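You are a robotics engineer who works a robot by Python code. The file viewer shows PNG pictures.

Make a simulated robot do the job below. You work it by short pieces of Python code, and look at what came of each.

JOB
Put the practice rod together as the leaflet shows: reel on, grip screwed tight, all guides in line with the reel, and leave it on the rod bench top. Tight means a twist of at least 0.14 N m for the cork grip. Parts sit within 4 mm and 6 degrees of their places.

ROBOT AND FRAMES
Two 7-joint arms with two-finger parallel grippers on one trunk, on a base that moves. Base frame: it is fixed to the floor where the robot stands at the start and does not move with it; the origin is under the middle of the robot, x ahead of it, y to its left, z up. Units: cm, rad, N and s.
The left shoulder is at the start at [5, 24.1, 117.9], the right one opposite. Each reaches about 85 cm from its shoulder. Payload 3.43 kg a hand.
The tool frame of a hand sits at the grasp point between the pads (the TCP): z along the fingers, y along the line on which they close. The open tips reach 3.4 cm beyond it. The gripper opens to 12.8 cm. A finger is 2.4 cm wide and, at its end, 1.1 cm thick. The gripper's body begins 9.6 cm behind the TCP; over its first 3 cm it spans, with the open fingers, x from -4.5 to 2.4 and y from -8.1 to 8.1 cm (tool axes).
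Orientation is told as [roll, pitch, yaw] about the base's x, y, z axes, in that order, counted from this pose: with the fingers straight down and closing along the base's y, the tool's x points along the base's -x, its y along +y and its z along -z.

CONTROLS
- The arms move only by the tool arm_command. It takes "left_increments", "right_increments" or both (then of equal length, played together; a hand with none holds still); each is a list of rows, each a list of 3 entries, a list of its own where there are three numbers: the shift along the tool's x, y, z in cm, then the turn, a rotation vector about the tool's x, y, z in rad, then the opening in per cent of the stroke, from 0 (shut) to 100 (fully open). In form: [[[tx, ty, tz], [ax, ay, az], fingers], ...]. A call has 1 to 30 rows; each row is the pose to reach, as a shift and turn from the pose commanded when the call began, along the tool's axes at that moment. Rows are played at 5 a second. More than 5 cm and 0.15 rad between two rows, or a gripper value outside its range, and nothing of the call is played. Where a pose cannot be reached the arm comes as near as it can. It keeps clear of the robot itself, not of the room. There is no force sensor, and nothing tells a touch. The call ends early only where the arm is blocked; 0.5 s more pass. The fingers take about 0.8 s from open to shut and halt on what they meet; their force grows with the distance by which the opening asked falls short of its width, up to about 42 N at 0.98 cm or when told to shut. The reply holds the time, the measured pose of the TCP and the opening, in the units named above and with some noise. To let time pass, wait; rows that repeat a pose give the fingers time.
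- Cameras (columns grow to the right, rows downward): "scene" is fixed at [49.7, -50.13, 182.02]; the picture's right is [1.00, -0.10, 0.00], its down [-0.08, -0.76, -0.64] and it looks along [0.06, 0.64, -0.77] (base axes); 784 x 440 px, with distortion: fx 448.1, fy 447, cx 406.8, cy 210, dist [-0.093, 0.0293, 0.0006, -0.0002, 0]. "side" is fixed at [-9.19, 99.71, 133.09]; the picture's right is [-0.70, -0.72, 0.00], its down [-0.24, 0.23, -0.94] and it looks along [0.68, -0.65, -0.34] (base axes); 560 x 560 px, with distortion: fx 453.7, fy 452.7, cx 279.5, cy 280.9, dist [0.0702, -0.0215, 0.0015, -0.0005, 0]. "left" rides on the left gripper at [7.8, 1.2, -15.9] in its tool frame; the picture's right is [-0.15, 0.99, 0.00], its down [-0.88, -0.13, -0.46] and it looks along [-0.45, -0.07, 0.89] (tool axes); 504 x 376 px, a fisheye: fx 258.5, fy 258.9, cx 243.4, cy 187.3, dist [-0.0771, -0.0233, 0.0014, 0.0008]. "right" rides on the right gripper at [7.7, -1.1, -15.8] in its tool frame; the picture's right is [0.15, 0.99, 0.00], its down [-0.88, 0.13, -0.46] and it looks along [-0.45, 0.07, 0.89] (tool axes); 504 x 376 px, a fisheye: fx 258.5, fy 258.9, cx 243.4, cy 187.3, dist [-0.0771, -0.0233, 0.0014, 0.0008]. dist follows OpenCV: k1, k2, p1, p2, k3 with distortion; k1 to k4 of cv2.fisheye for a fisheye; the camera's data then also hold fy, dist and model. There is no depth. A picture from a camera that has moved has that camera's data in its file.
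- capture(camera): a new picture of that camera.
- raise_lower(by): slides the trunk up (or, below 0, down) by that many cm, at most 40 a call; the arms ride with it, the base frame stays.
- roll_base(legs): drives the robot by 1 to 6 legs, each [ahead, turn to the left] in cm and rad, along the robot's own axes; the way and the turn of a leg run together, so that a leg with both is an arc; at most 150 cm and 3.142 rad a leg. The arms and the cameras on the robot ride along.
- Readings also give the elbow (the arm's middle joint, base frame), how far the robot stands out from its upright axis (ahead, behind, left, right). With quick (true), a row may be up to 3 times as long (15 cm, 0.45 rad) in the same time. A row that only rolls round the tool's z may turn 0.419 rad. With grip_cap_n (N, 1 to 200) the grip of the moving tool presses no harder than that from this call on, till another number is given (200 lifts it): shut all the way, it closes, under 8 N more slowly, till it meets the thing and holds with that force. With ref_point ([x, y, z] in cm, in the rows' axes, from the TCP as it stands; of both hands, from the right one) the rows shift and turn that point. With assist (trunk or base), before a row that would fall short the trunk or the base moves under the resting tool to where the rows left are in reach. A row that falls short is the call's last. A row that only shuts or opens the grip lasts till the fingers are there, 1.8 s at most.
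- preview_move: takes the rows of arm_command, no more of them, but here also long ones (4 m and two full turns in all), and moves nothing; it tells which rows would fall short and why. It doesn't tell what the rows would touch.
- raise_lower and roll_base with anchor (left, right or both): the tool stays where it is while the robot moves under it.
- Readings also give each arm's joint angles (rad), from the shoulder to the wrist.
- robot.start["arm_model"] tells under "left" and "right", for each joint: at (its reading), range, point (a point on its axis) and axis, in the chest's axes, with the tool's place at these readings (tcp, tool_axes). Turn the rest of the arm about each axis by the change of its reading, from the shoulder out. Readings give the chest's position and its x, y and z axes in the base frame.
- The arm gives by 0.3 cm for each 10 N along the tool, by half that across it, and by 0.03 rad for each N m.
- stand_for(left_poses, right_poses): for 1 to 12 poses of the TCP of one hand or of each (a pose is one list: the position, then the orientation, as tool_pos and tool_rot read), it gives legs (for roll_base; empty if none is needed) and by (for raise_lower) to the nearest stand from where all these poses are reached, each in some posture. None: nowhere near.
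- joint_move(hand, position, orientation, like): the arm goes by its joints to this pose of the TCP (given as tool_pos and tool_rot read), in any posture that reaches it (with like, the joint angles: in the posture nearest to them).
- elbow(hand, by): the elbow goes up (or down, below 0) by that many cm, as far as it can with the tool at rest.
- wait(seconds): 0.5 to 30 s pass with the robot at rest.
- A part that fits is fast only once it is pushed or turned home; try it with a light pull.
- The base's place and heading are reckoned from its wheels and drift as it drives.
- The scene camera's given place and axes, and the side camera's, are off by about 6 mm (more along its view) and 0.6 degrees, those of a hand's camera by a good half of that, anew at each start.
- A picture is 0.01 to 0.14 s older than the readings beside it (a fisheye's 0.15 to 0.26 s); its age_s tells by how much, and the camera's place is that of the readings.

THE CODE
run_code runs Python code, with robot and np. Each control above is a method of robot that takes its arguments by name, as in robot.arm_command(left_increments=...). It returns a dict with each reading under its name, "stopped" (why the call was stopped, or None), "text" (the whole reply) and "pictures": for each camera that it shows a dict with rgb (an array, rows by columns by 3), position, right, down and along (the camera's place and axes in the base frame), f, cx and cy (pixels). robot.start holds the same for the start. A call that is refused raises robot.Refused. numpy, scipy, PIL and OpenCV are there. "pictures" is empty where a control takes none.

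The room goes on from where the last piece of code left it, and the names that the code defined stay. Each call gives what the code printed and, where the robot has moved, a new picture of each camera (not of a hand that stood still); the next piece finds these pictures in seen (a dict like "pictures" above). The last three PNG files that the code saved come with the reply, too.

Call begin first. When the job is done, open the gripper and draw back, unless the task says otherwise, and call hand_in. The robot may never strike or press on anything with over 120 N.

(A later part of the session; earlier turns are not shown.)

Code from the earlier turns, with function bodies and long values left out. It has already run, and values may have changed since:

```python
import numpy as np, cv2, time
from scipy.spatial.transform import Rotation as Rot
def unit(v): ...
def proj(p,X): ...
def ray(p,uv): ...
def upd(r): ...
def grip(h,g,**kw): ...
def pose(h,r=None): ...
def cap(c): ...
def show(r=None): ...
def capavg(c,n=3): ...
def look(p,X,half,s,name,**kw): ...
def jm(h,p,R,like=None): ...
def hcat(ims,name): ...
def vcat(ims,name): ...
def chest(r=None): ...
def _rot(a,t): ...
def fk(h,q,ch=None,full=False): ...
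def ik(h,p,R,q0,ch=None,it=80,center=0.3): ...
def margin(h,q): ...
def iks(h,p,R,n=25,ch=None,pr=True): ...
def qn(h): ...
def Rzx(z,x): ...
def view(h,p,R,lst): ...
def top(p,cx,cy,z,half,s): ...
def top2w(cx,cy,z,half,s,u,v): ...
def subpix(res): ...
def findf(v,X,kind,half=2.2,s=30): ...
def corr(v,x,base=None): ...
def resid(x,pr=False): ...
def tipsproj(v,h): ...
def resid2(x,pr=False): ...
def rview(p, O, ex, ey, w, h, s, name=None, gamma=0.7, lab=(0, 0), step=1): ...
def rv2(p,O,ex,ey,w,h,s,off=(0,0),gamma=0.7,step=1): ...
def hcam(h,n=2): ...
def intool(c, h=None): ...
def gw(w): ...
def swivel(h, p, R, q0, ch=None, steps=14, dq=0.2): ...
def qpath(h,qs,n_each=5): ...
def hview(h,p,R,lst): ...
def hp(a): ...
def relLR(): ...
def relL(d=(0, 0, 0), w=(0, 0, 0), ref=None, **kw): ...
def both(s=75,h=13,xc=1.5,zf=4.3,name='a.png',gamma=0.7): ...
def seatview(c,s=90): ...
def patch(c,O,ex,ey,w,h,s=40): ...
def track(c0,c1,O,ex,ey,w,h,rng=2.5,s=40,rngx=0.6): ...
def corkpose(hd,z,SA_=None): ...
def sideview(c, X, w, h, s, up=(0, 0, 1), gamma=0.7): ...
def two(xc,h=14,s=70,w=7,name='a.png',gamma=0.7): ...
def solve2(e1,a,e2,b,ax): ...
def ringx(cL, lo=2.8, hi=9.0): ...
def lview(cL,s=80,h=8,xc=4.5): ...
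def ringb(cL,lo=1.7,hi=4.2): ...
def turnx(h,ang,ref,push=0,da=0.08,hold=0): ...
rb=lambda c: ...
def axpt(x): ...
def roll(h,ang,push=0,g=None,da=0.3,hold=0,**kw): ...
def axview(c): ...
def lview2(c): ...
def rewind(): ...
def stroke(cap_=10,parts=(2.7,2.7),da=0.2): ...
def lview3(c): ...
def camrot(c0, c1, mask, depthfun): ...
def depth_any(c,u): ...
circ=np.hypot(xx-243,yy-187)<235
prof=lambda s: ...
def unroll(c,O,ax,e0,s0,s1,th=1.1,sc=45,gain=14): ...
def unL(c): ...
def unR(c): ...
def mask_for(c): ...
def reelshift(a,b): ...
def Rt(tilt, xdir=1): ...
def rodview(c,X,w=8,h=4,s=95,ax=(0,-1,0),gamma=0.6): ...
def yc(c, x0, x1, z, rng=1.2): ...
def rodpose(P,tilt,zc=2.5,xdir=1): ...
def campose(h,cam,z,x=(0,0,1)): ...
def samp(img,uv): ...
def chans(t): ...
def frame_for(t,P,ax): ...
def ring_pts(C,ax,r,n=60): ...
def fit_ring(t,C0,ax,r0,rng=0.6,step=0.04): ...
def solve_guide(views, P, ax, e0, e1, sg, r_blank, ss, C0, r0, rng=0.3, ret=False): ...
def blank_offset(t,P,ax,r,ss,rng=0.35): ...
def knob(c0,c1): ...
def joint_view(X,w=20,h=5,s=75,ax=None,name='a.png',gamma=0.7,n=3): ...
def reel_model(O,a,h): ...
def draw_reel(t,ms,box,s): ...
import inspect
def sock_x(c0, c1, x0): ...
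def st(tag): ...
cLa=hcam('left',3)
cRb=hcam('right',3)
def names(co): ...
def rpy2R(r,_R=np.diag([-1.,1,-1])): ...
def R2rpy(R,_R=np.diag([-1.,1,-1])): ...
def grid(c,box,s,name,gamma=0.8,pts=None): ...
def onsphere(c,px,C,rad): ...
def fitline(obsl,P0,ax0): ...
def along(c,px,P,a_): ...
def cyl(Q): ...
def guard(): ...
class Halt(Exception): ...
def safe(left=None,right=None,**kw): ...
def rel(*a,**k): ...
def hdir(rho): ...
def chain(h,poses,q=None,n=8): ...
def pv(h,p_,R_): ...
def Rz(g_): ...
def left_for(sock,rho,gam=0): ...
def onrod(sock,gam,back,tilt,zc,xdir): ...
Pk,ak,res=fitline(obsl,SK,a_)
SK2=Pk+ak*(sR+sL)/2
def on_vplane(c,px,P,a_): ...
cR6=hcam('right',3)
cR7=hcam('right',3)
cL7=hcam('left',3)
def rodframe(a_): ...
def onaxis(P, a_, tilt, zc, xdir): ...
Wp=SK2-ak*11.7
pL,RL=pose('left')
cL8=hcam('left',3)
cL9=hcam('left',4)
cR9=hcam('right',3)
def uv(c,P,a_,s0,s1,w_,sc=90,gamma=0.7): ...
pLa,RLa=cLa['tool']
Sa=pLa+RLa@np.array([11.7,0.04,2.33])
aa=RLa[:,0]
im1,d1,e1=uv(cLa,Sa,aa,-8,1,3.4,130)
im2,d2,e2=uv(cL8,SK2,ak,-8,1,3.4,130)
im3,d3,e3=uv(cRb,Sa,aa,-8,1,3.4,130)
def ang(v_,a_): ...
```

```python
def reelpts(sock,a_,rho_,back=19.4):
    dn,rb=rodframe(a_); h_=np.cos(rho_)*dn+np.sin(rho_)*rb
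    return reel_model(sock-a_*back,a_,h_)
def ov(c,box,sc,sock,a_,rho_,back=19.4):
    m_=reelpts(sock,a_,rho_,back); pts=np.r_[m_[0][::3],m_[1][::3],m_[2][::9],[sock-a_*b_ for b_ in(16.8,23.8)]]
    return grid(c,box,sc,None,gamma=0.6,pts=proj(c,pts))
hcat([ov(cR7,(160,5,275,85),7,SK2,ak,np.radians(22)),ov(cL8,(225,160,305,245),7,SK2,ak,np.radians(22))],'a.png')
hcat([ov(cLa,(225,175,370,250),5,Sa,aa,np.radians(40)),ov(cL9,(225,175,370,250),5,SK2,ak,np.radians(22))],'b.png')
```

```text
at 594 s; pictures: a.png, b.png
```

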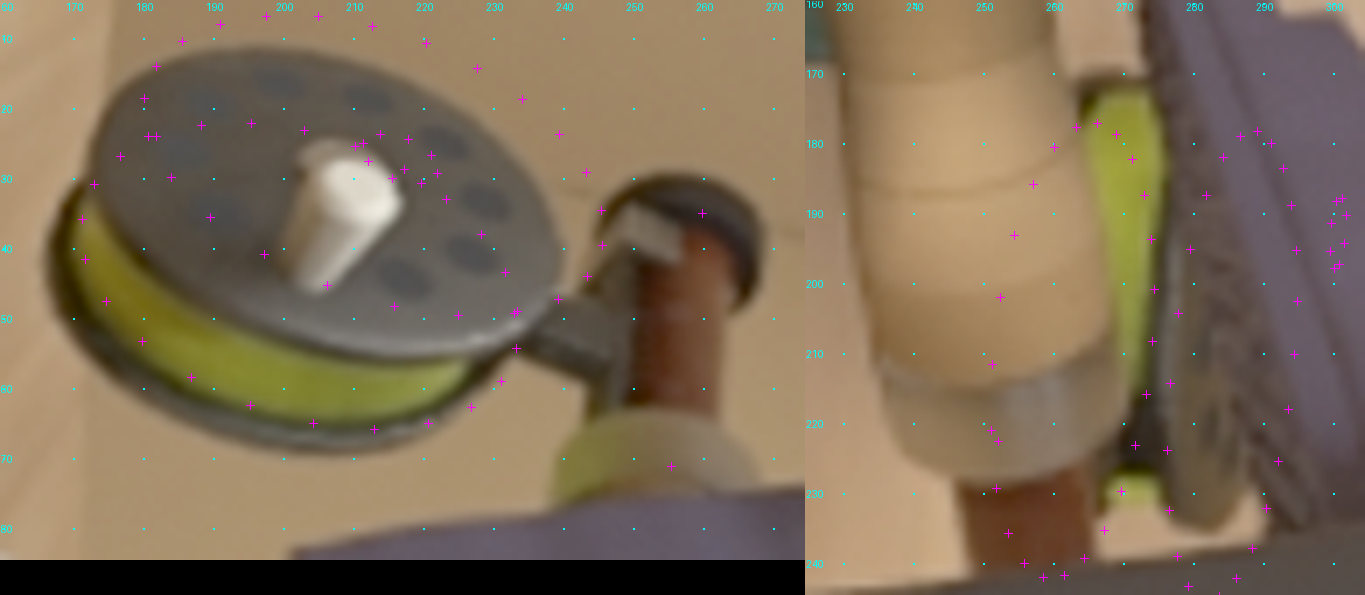

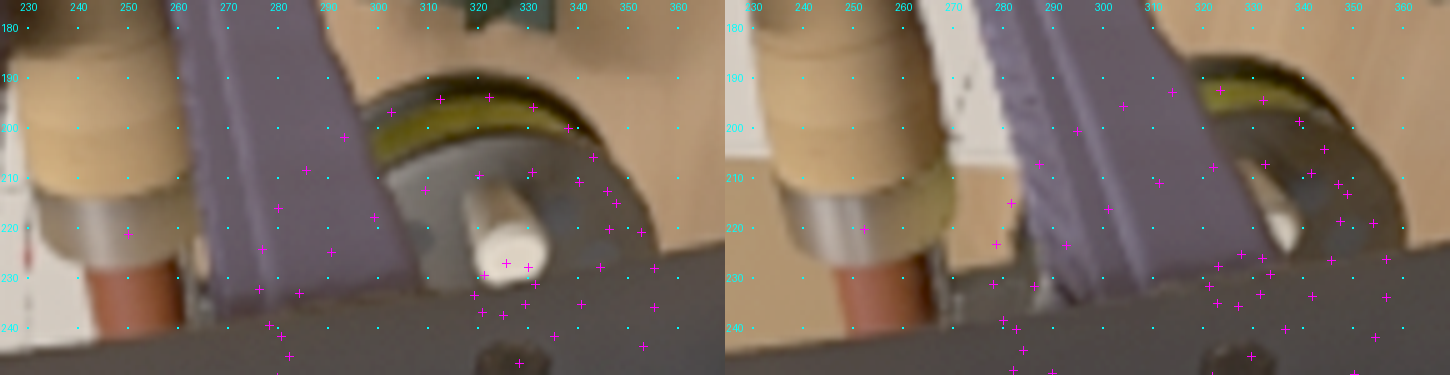

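```python
grip('left',gw(7.5))
VL=[]
for tl_ in(-45,-22,0,19):
    safe(left=onaxis(Wp,ak,np.radians(tl_),2.33,-1),ds=1.5,da=0.09)
    upd(robot.wait(seconds=0.5)); VL.append(hcam('left',3))
chain('left',[onaxis(SK2-ak*20,ak,np.radians(19),2.33,-1)])
safe(left=onaxis(SK2-ak*20,ak,np.radians(19),2.33,-1),ds=1.2)
upd(robot.wait(seconds=0.5)); VL.append(hcam('left',4)); cR10=hcam('right',4); show()
hcat([grid(VL[0],(190,100,370,260),3.9,None,0.6),grid(VL[3],(190,100,370,260),3.9,None,0.6)],'a.png'); grid(VL[4],(170,20,320,240),5,'b.png',0.6); grid(cR10,(150,0,330,140),6,'c.png',0.6)
```

```text
left width 7.47
   left [ 1.99  0.31 -2.    1.02 -0.85  1.78 -0.88] err 0.00 elbow [ 44.  48. 134.] wrist [ 72.  37. 134.]
off left [-0.205  0.259  0.065] 0.003
t 605.6 stopped None chest [ 17.845  10.127 122.44 ]
  left [ 64.42  34.93 111.35] [0.33  0.024 1.827] w 7.47 q [ 2.    0.31 -2.02  1.04 -0.84  1.77 -0.88] elb [ 44.  48. 134.]
  right [ 66.86  19.34 109.51] [ 1.563 -0.047 -0.49 ] w 2.55 q [ 0.44  0.64 -0.71  2.14 -2.52  0.39 -1.42] elb [ 43. -27. 100.]
at 606 s; pictures: scene, left, side, a.png, b.png, c.png
```

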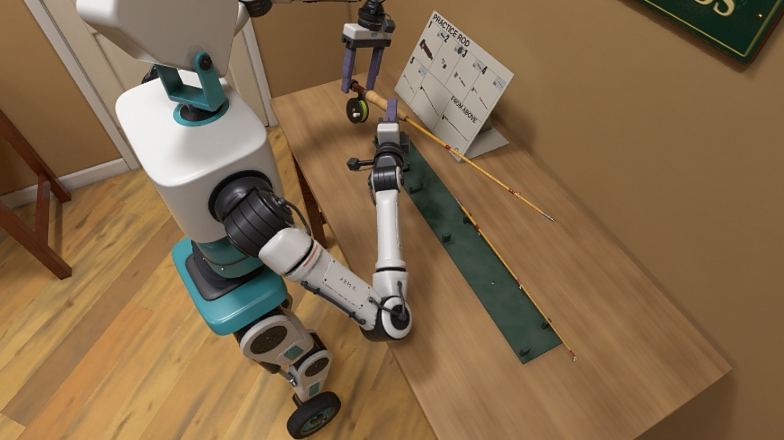

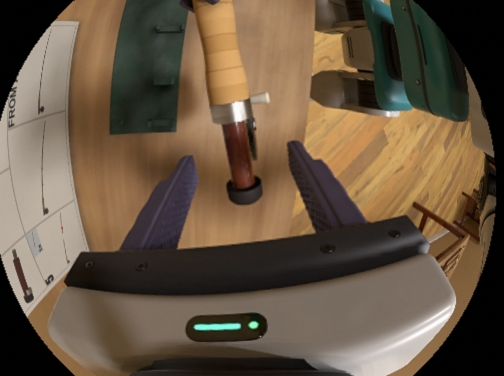

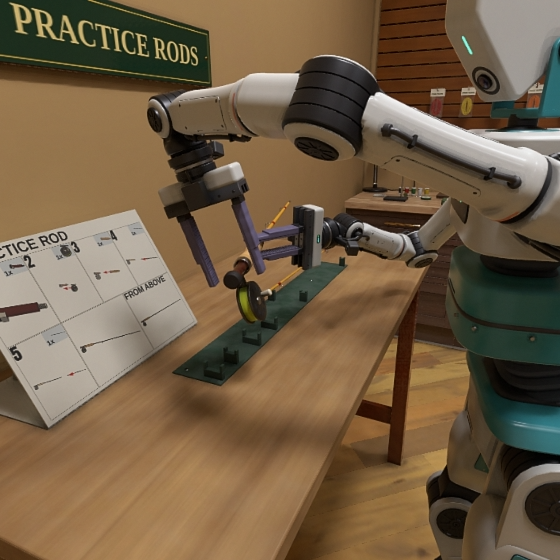

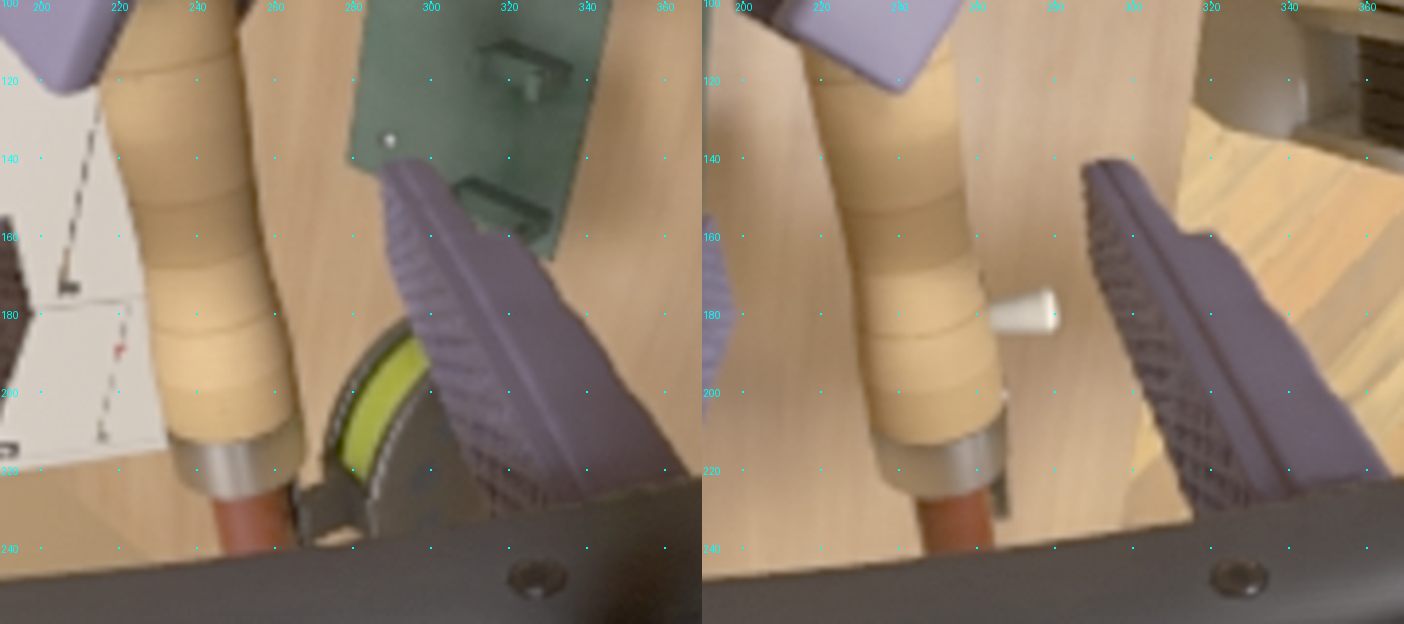

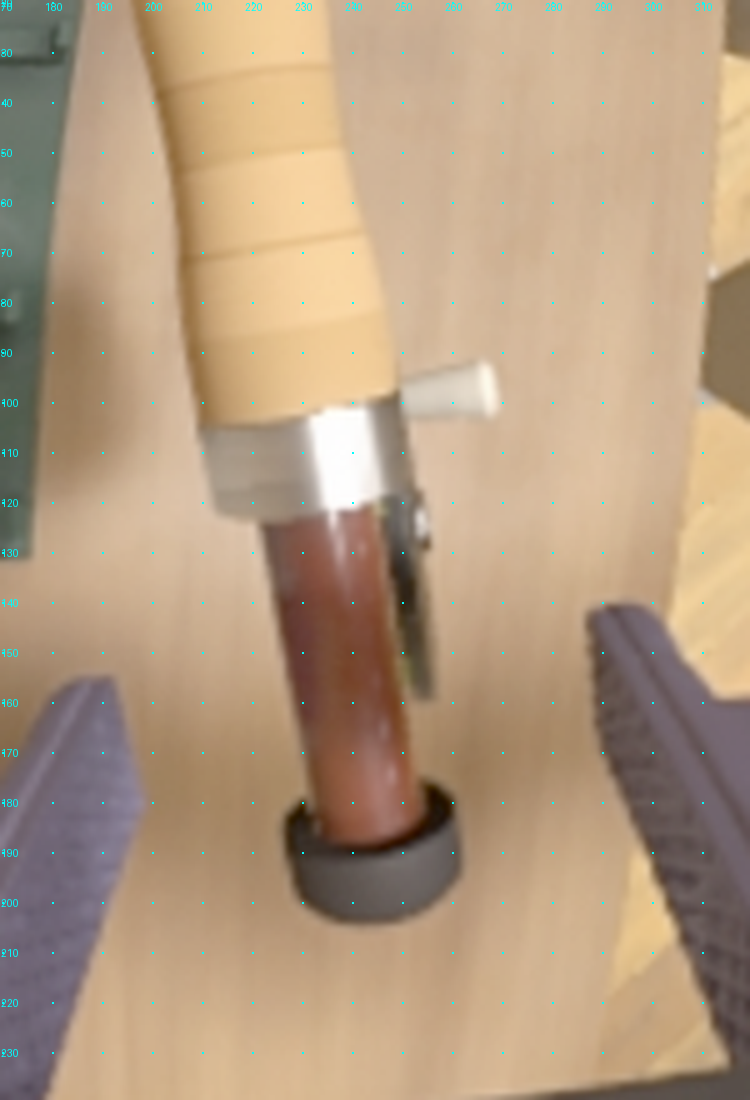

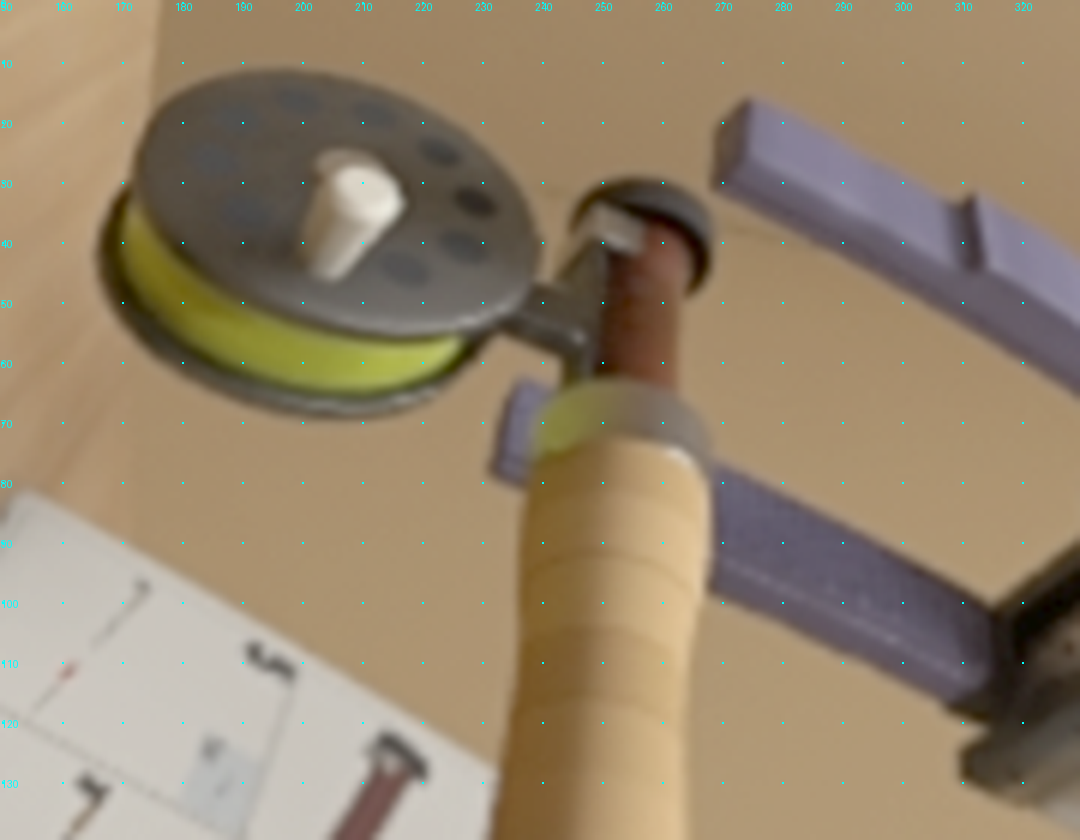

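```python
cT=intool(VL[4])
def tool_y(c,px,z_):
    r_=np.ravel(ray(c,px)); return c['position']+r_*(z_-c['position'][2])/r_[2]
for px in((217,35),(229.5,100),(234,128),(237.3,150),(242.5,180)): print(px,tool_y(cT,px,2.3).round(2))
y0=tool_y(cT,(239.5,165),2.3)[1]; print('y0',y0)
grip('left',gw(3.0))
rel('left',d=[0,y0,0.3],base=False,ds=0.5); upd(robot.wait(seconds=0.5))
c_=hcam('left',3); cRa_=hcam('right',4)
grip('left',0,grip_cap_n=200); upd(robot.wait(seconds=0.7)); show()
cLs=hcam('left',4); cRs=hcam('right',4)
hcat([grid(c_,(170,20,320,240),4.5,None,0.6),grid(cLs,(170,20,320,240),4.5,None,0.6)],'a.png'); hcat([grid(cRa_,(150,0,330,200),4,None,0.6),grid(cRs,(150,0,330,200),4,None,0.6)],'b.png')
```

```text
(217, 35) [10.2  -0.14  2.3 ]
(229.5, 100) [ 5.19 -0.02  2.3 ]
(234, 128) [ 3.08 -0.03  2.3 ]
(237.3, 150) [ 1.37 -0.06  2.3 ]
(242.5, 180) [-1.13 -0.04  2.3 ]
y0 -0.0772048302775965
left width 3.01
left width 1.66
t 609.9 stopped None chest [ 17.845  10.127 122.44 ]
  left [ 64.48  34.85 111.21] [0.33  0.024 1.827] w 1.66 q [ 1.99  0.31 -2.02  1.03 -0.84  1.77 -0.88] elb [ 44.  48. 134.]
  right [ 66.85  19.33 109.51] [ 1.563 -0.047 -0.49 ] w 2.55 q [ 0.44  0.64 -0.71  2.14 -2.52  0.4  -1.42] elb [ 43. -27. 100.]
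at 610 s; pictures: scene, left, side, a.png, b.png
```

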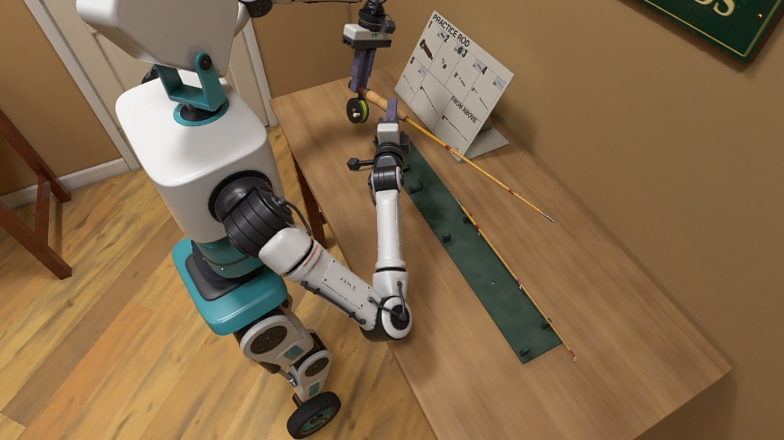

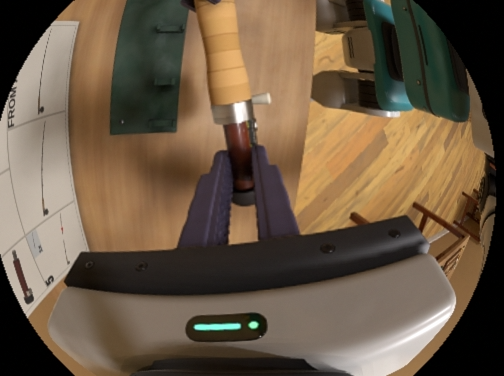

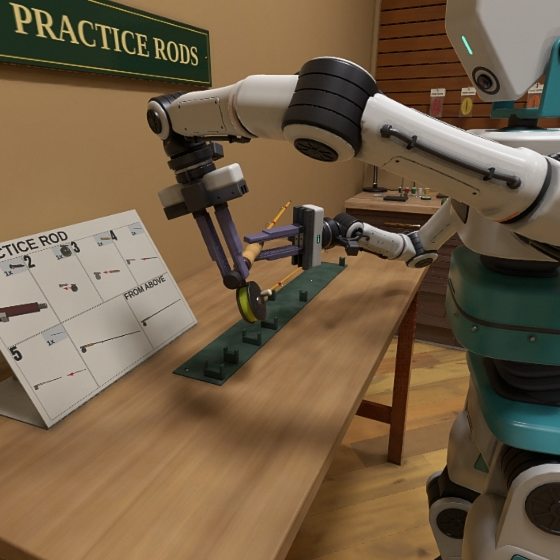

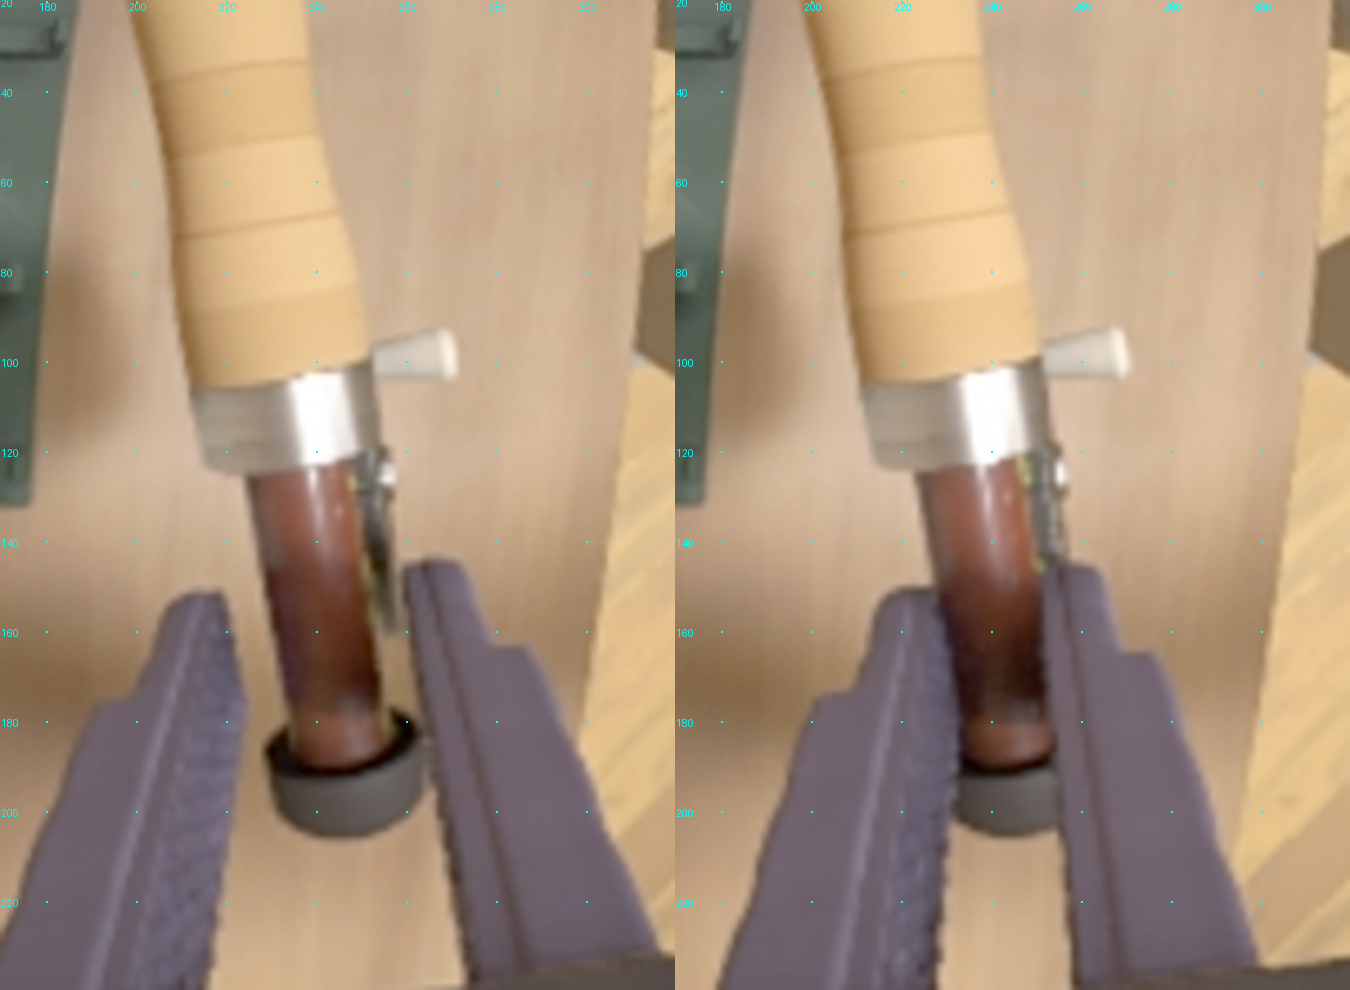

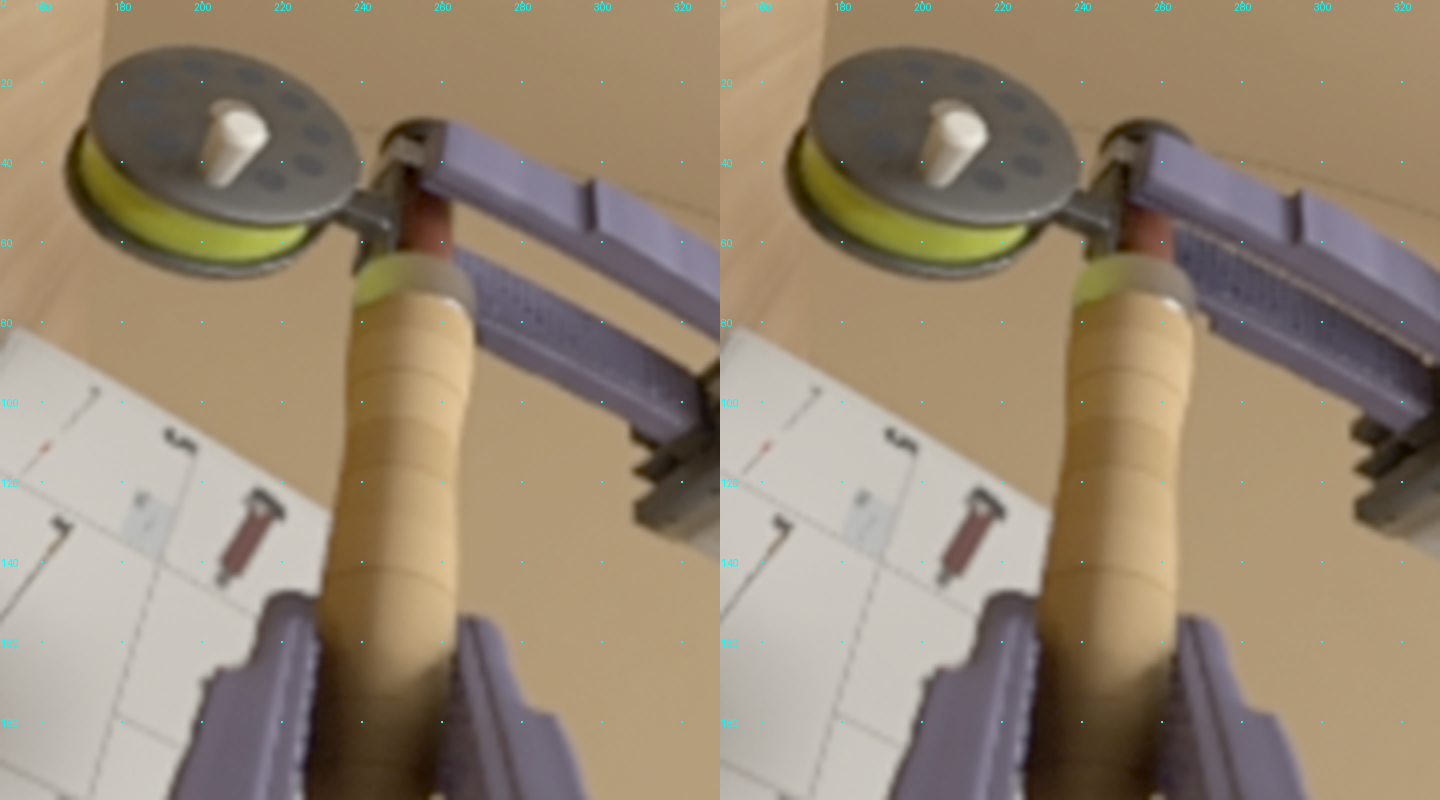

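```python
def shift(c0,c1,box,m=6):
    x0,y0_,x1,y1=box; up_=4
    g_=lambda c:cv2.resize(cv2.cvtColor(np.asarray(c['rgb']).astype(np.uint8),cv2.COLOR_RGB2GRAY).astype(np.float32),None,fx=up_,fy=up_,interpolation=cv2.INTER_CUBIC)
    A0,A1=g_(c0),g_(c1); T=A0[y0_*up_:y1*up_,x0*up_:x1*up_]; ya=max(y0_-m,0); I=A1[ya*up_:(y1+m)*up_,(x0-m)*up_:(x1+m)*up_]
    u,v,q_=subpix(cv2.matchTemplate(I,T,cv2.TM_CCOEFF_NORMED)); return np.round([u/up_-m,v/up_-(y0_-ya),q_],2)
mk=np.zeros((376,504),np.uint8); mk[85:215,95:175]=255; mk[110:140,175:222]=255; mk[40:210,25:110]=255; mk*=circ; mk=cv2.erode(mk,np.ones((7,7),np.uint8))
def rep(tag):
    upd(robot.wait(seconds=0.5)); a1=hcam('right',4); b1=hcam('left',3)
    cr=camrot(cRs,a1,mk,depth_any)
    print(tag,'reel in R',shift(cRs,a1,(167,12,232,66)),'ring in R',shift(cRs,a1,(234,62,266,100)),'knob in L',shift(cLs,b1,(255,88,275,108),10),'cork in L',shift(cLs,b1,(200,25,245,80)),'R turn about rod %.4f'%(cr[0]@(-ak)),cr[1],cr[3],
          'L rot %.4f'%(Rot.from_matrix(pose('left')[1]@cLs['poses']['left'][1].T).as_rotvec()@(-ak)))
    return a1,b1
rep('0')
for i in range(4):
    guard(); turnx('left',0.015,[0,0,2.05]); a1,b1=rep('%.3f'%(0.015*(i+1)))
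```

```text
0 reel in R [-0.01  0.01  1.  ] ring in R [-0.   -0.01  1.  ] knob in L [-0.01  0.    1.  ] cork in L [ 0.01 -0.01  1.  ] R turn about rod -0.0002 [-0.006  0.002 -0.001] 0.013 L rot 0.0000
0.015 reel in R [-0.09  0.04  1.  ] ring in R [ 0.01 -0.02  1.  ] knob in L [ 0.29 -0.05  0.99] cork in L [ 0.07 -0.02  1.  ] R turn about rod -0.0060 [-0.029 -0.014 -0.011] 0.05 L rot -0.0100
0.030 reel in R [-0.76  0.53  0.99] ring in R [-0.06 -0.07  1.  ] knob in L [ 0.48 -0.08  0.98] cork in L [ 0.09 -0.    1.  ] R turn about rod -0.0066 [-0.001 -0.045 -0.006] 0.052 L rot -0.0260
0.045 reel in R [-1.18  1.04  0.98] ring in R [-0.07  0.05  1.  ] knob in L [ 0.59 -0.09  0.97] cork in L [0.06 0.03 0.99] R turn about rod -0.0079 [-0.04   0.002 -0.011] 0.057 L rot -0.0399
0.060 reel in R [-1.69  1.56  0.97] ring in R [-0.11  0.07  1.  ] knob in L [ 0.72 -0.1   0.96] cork in L [0.06 0.04 0.99] R turn about rod -0.0067 [-0.006 -0.038 -0.016] 0.073 L rot -0.0549
at 617 s; pictures: scene, left, side
```

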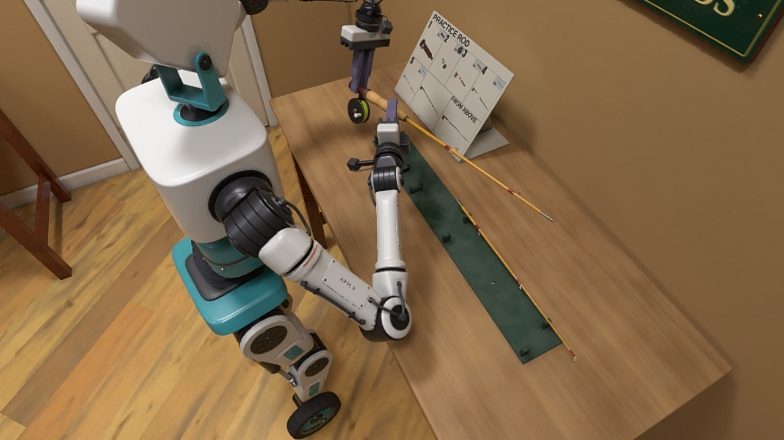

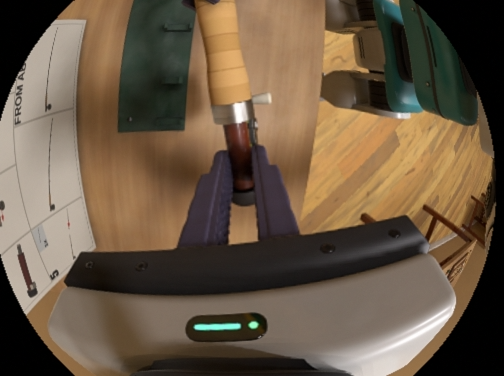

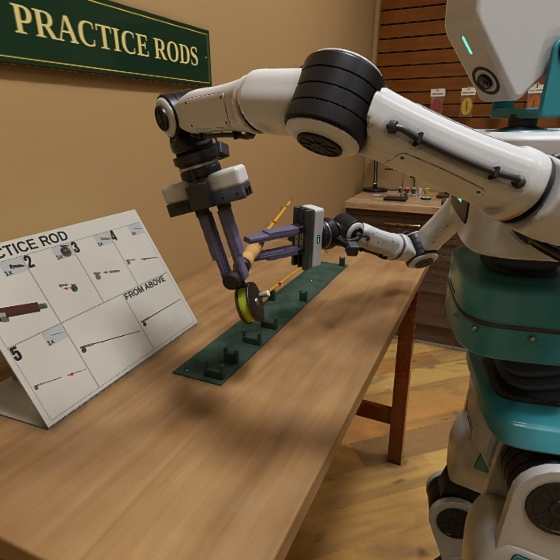

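```python
guard(); turnx('left',-0.011,[0,0,2.05]); rep('eased')
grip('left',gw(7.5)); upd(robot.wait(seconds=0.5))
cLo=hcam('left',3); cRo=hcam('right',4); print('released: reel in R',shift(cRs,cRo,(167,12,232,66)))
safe(left=onaxis(Wp,ak,np.radians(17),2.33,-1),ds=1.5)
safe(left=onaxis(Wp,ak,np.radians(-2),2.33,-1),ds=1.5,da=0.09)
upd(robot.wait(seconds=0.5)); cL10=hcam('left',4)
im2,d2,e2=uv(cL8,SK2,ak,-4,1,3.4,200); im3,d3,e3=uv(cL10,SK2,ak,-4,1,3.4,200); print(ang(-d2,ak),ang(-d3,ak))
vcat([im2,im3],'a.png')
grip('left',gw(4.8))
for tl_ in(-25,-48,-70):
    safe(left=onaxis(Wp,ak,np.radians(tl_),2.33,-1),ds=1.5,da=0.09)
upd(robot.wait(seconds=0.7)); show(); cL11=hcam('left',4)
hcat([grid(cLa,(180,90,370,260),3.8,None),grid(cL11,(180,90,370,260),3.8,None)],'b.png')
```

```text
eased reel in R [-1.69  1.57  0.97] ring in R [-0.14  0.05  1.  ] knob in L [ 0.74 -0.09  0.97] cork in L [0.09 0.02 0.99] R turn about rod -0.0022 [-0.012 -0.044 -0.028] 0.058 L rot -0.0499
left width 7.53
released: reel in R [-1.71  1.57  0.97]
174.6093835304829 174.60702360000172
left width 4.82
t 629.9 stopped None chest [ 17.786  10.139 122.12 ]
  left [ 64.02  25.92 110.05] [-1.22   0.021  1.824] w 4.82 q [ 2.37 -0.04 -2.35  2.3  -2.36  1.4   1.06] elb [ 41.  37. 143.]
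  right [ 66.77  19.25 109.58] [ 1.564 -0.047 -0.49 ] w 2.55 q [ 0.44  0.64 -0.71  2.14 -2.52  0.4  -1.41] elb [ 43. -27. 100.]
at 630 s; pictures: scene, left, side, a.png, b.png
```

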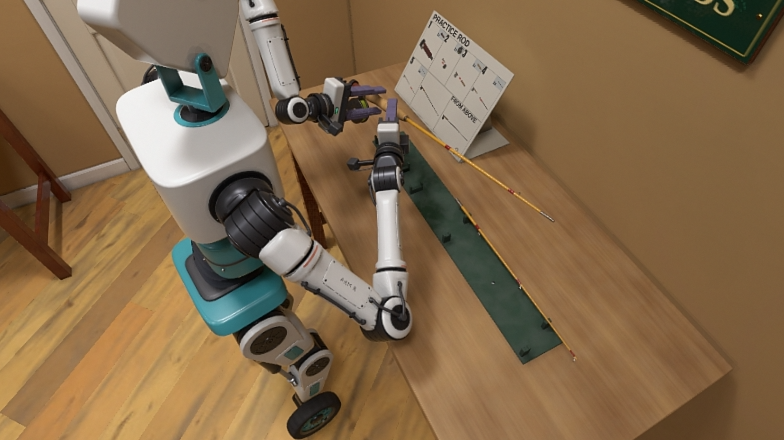

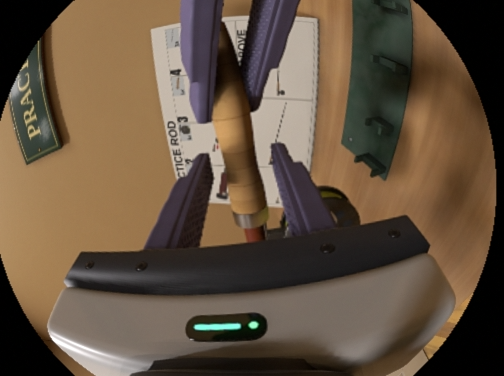

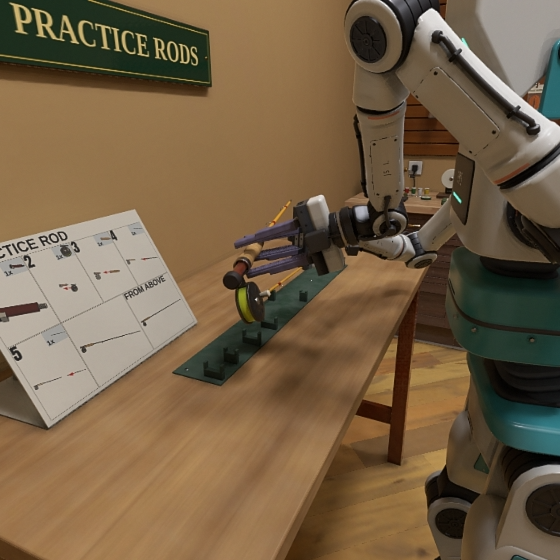

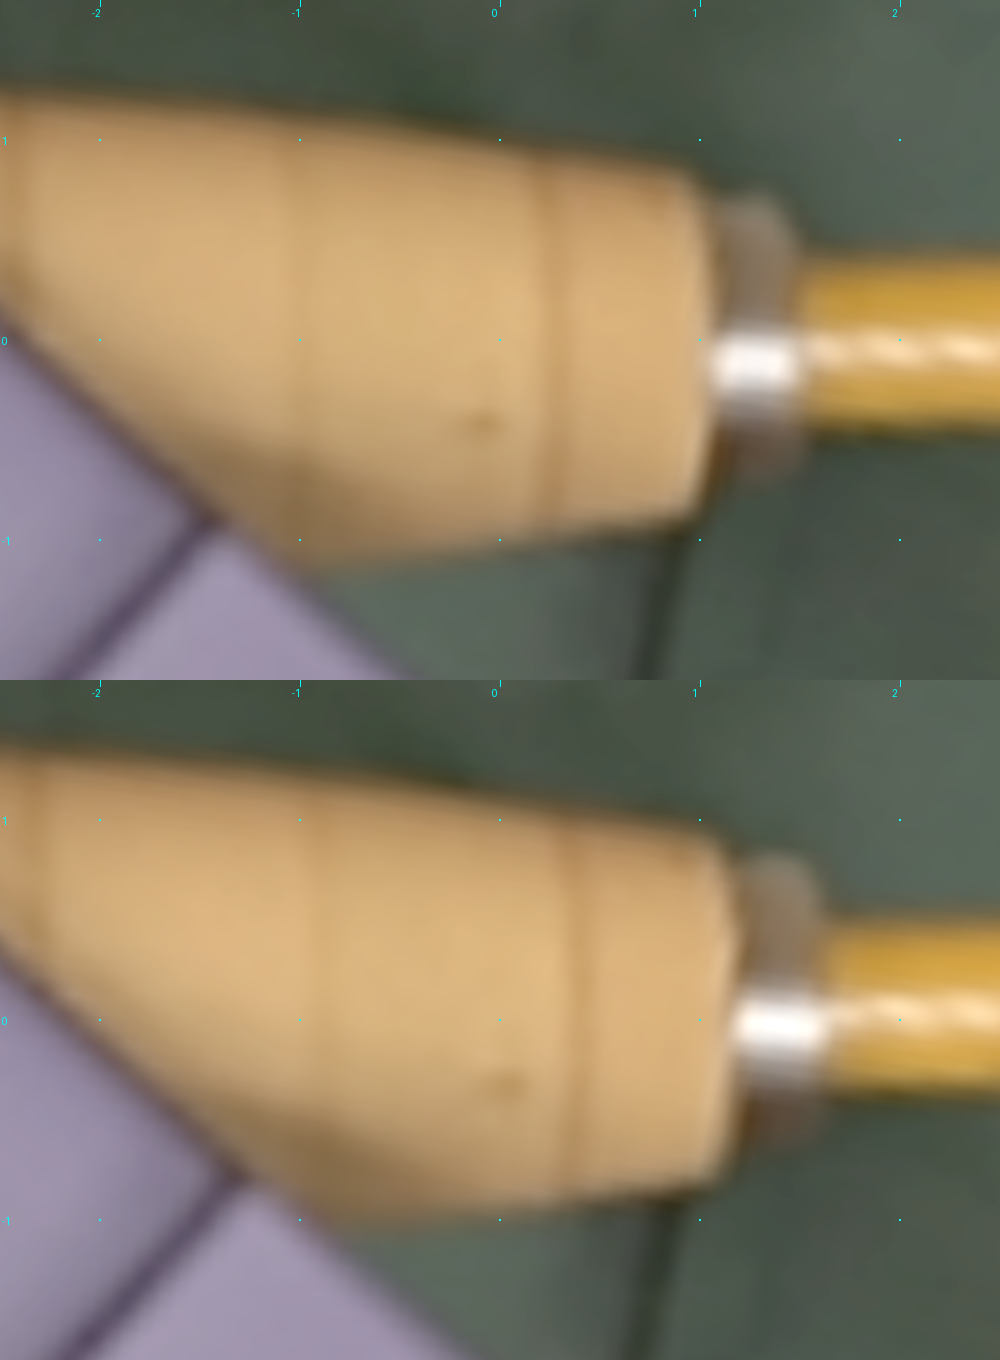

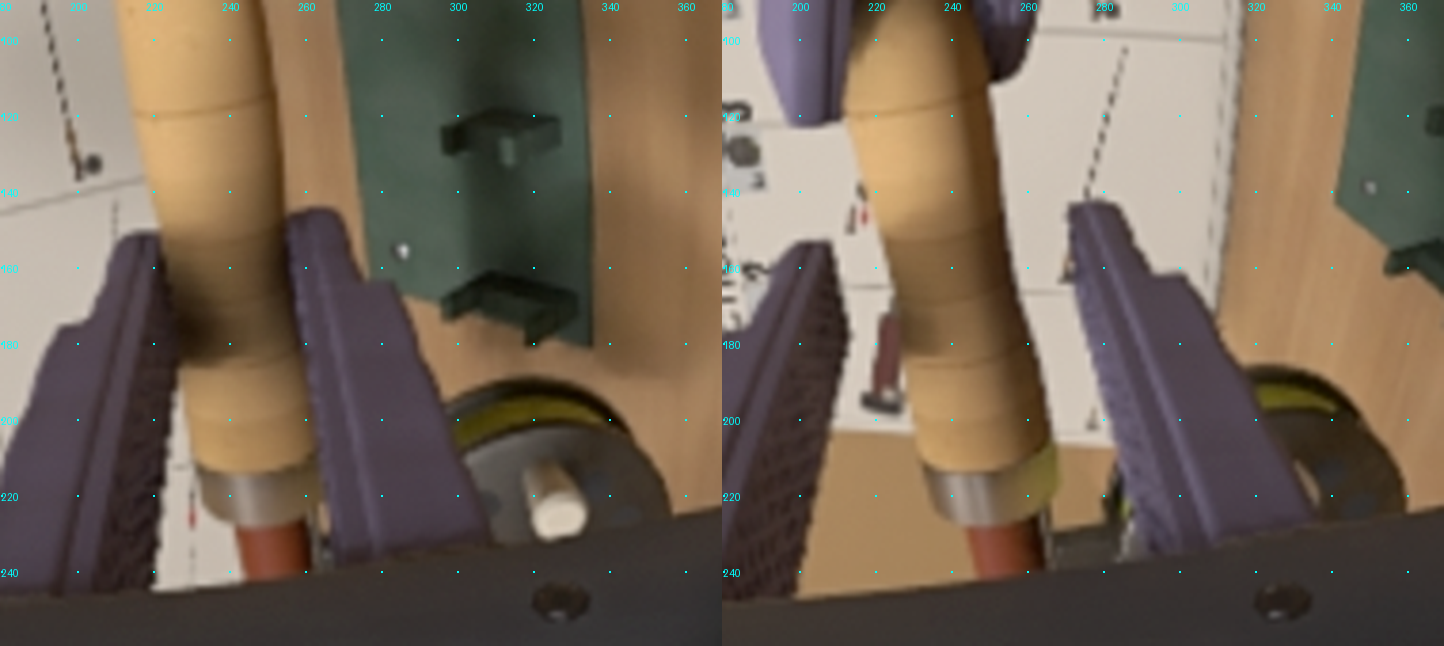

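```python
for tl_ in(-48,-25,0,20):
    safe(left=onaxis(Wp,ak,np.radians(tl_),2.33,-1),ds=1.5,da=0.1)
safe(left=onaxis(SK2-ak*20,ak,np.radians(20),2.1,-1),ds=1.2)
grip('left',gw(3.0)); upd(robot.wait(seconds=0.5))
c_=hcam('left',3); sh=shift(VL[4],c_,(222,124,246,150),8); print('seat shift',sh)
y0=tool_y(cT,(239.5+sh[0],165+sh[1]),2.2)[1]; print('y0',y0)
if abs(y0)>0.04: rel('left',d=[0,y0,0],base=False,ds=0.5)
grip('left',0,grip_cap_n=200); upd(robot.wait(seconds=0.7))
cLs=hcam('left',4); cRs=hcam('right',4)
tot=0
for i in range(5):
    guard(); turnx('left',0.04,[0,0,2.05],da=0.02); tot+=0.04; a1,b1=rep('%.3f'%tot)
    if abs(camrot(cRs,a1,mk,depth_any)[0]@ak)>0.0105: break
```

```text
off left [-0.141 -0.068  0.355] 0.002
left width 3.01
seat shift [0.28 7.78 0.95]
y0 -0.14688920202918587
left width 1.63
0.040 reel in R [-0.07  0.02  1.  ] ring in R [0.   0.01 1.  ] knob in L [ 1.15 -0.37  0.98] cork in L [-0.67  0.11  0.99] R turn about rod -0.0061 [-0.014  0.012 -0.007] 0.051 L rot -0.0318
0.080 reel in R [-0.67  0.66  0.99] ring in R [0.04 0.06 1.  ] knob in L [ 2.92 -0.51  0.97] cork in L [-0.85  0.36  0.97] R turn about rod -0.0060 [-0.001 -0.075 -0.018] 0.083 L rot -0.0739
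0.120 reel in R [-1.45  1.57  0.97] ring in R [-0.03  0.28  0.99] knob in L [ 3.91 -0.59  0.97] cork in L [-1.13  0.25  0.93] R turn about rod -0.0064 [-0.005 -0.056 -0.028] 0.089 L rot -0.1118
0.160 reel in R [-2.45  2.68  0.93] ring in R [-0.06  0.27  0.99] knob in L [ 4.63 -0.74  0.98] cork in L [-1.46  0.82  0.79] R turn about rod -0.0064 [-0.005 -0.089 -0.03 ] 0.098 L rot -0.1538
0.200 reel in R [-3.08  3.35  0.9 ] ring in R [-0.22  0.31  0.99] knob in L [ 5.78 -1.    0.97] cork in L [-6.  1. -1.] R turn about rod -0.0063 [ 0.018 -0.145 -0.059] 0.138 L rot -0.1908
at 650 s; pictures: scene, left, side
```

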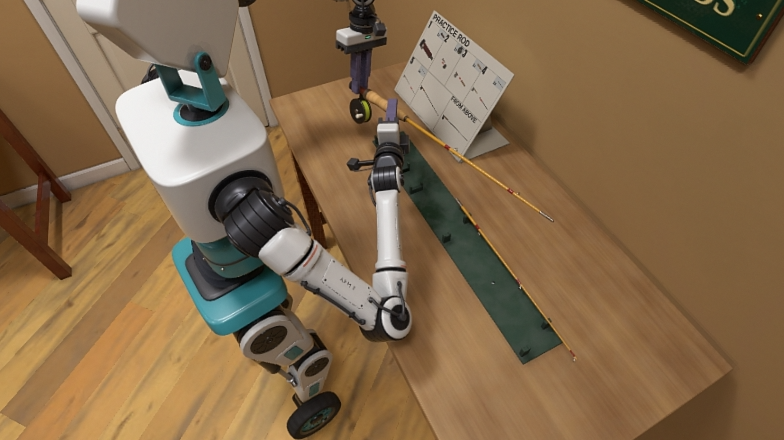

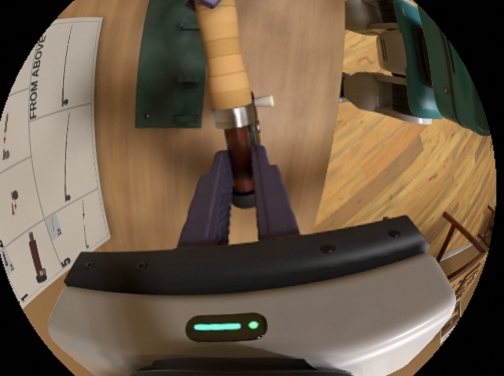

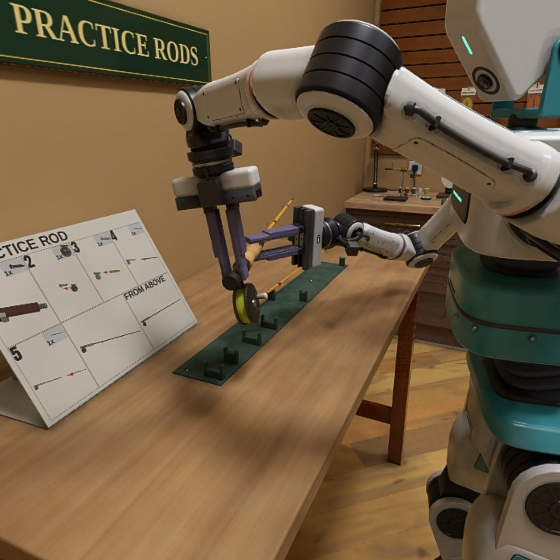

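```python
guard(); turnx('left',-0.013,[0,0,2.05]); rep('eased')
grip('left',gw(7.5)); upd(robot.wait(seconds=0.5))
cLo=hcam('left',4); cRo=hcam('right',4); print('released: reel in R',shift(cRs,cRo,(167,12,232,66)))
print('R spring back',camrot(a1,cRo,mk,depth_any)[0]@(-ak))
safe(left=onaxis(Wp,ak,np.radians(9),2.33,-1),ds=1.5)
safe(left=onaxis(Wp,ak,np.radians(-2),2.33,-1),ds=1.5,da=0.09)
upd(robot.wait(seconds=0.5)); cL12=hcam('left',4)
im2,d2,e2=uv(cL10,SK2,ak,-4,1,3.4,200); im3,d3,e3=uv(cL12,SK2,ak,-4,1,3.4,200); print(ang(-d2,ak),ang(-d3,ak))
vcat([im2,im3],'a.png'); grid(cLo,(170,20,320,240),5,'c.png',0.6)
grip('left',gw(4.8))
for tl_ in(-25,-50,-76):
    safe(left=onaxis(Wp,ak,np.radians(tl_),2.33,-1),ds=1.5,da=0.09)
upd(robot.wait(seconds=0.7)); show(); cL11=hcam('left',4)
hcat([grid(cLa,(180,90,370,260),3.8,None),grid(cL11,(180,90,370,260),3.8,None)],'b.png')
```

```text
eased reel in R [-3.14  3.39  0.9 ] ring in R [-0.26  0.3   0.99] knob in L [ 5.82 -1.02  0.97] cork in L [-6.  1. -1.] R turn about rod -0.0007 [ 0.016 -0.092 -0.083] 0.116 L rot -0.1858
left width 7.48
released: reel in R [-3.21  3.39  0.9 ]
R spring back 0.00547022217276567
174.60702360000172 174.564788054375
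left width 4.77
t 663.2 stopped None chest [ 17.886  10.122 122.06 ]
  left [ 63.99  25.83 109.73] [-1.32   0.025  1.826] w 4.77 q [ 2.31 -0.1  -2.37  2.3  -2.43  1.53  1.14] elb [ 42.  35. 142.]
  right [ 66.88  19.21 109.47] [ 1.563 -0.046 -0.489] w 2.55 q [ 0.45  0.64 -0.71  2.15 -2.52  0.4  -1.41] elb [ 43. -27. 100.]
at 663 s; pictures: scene, left, side, a.png, c.png, b.png
```

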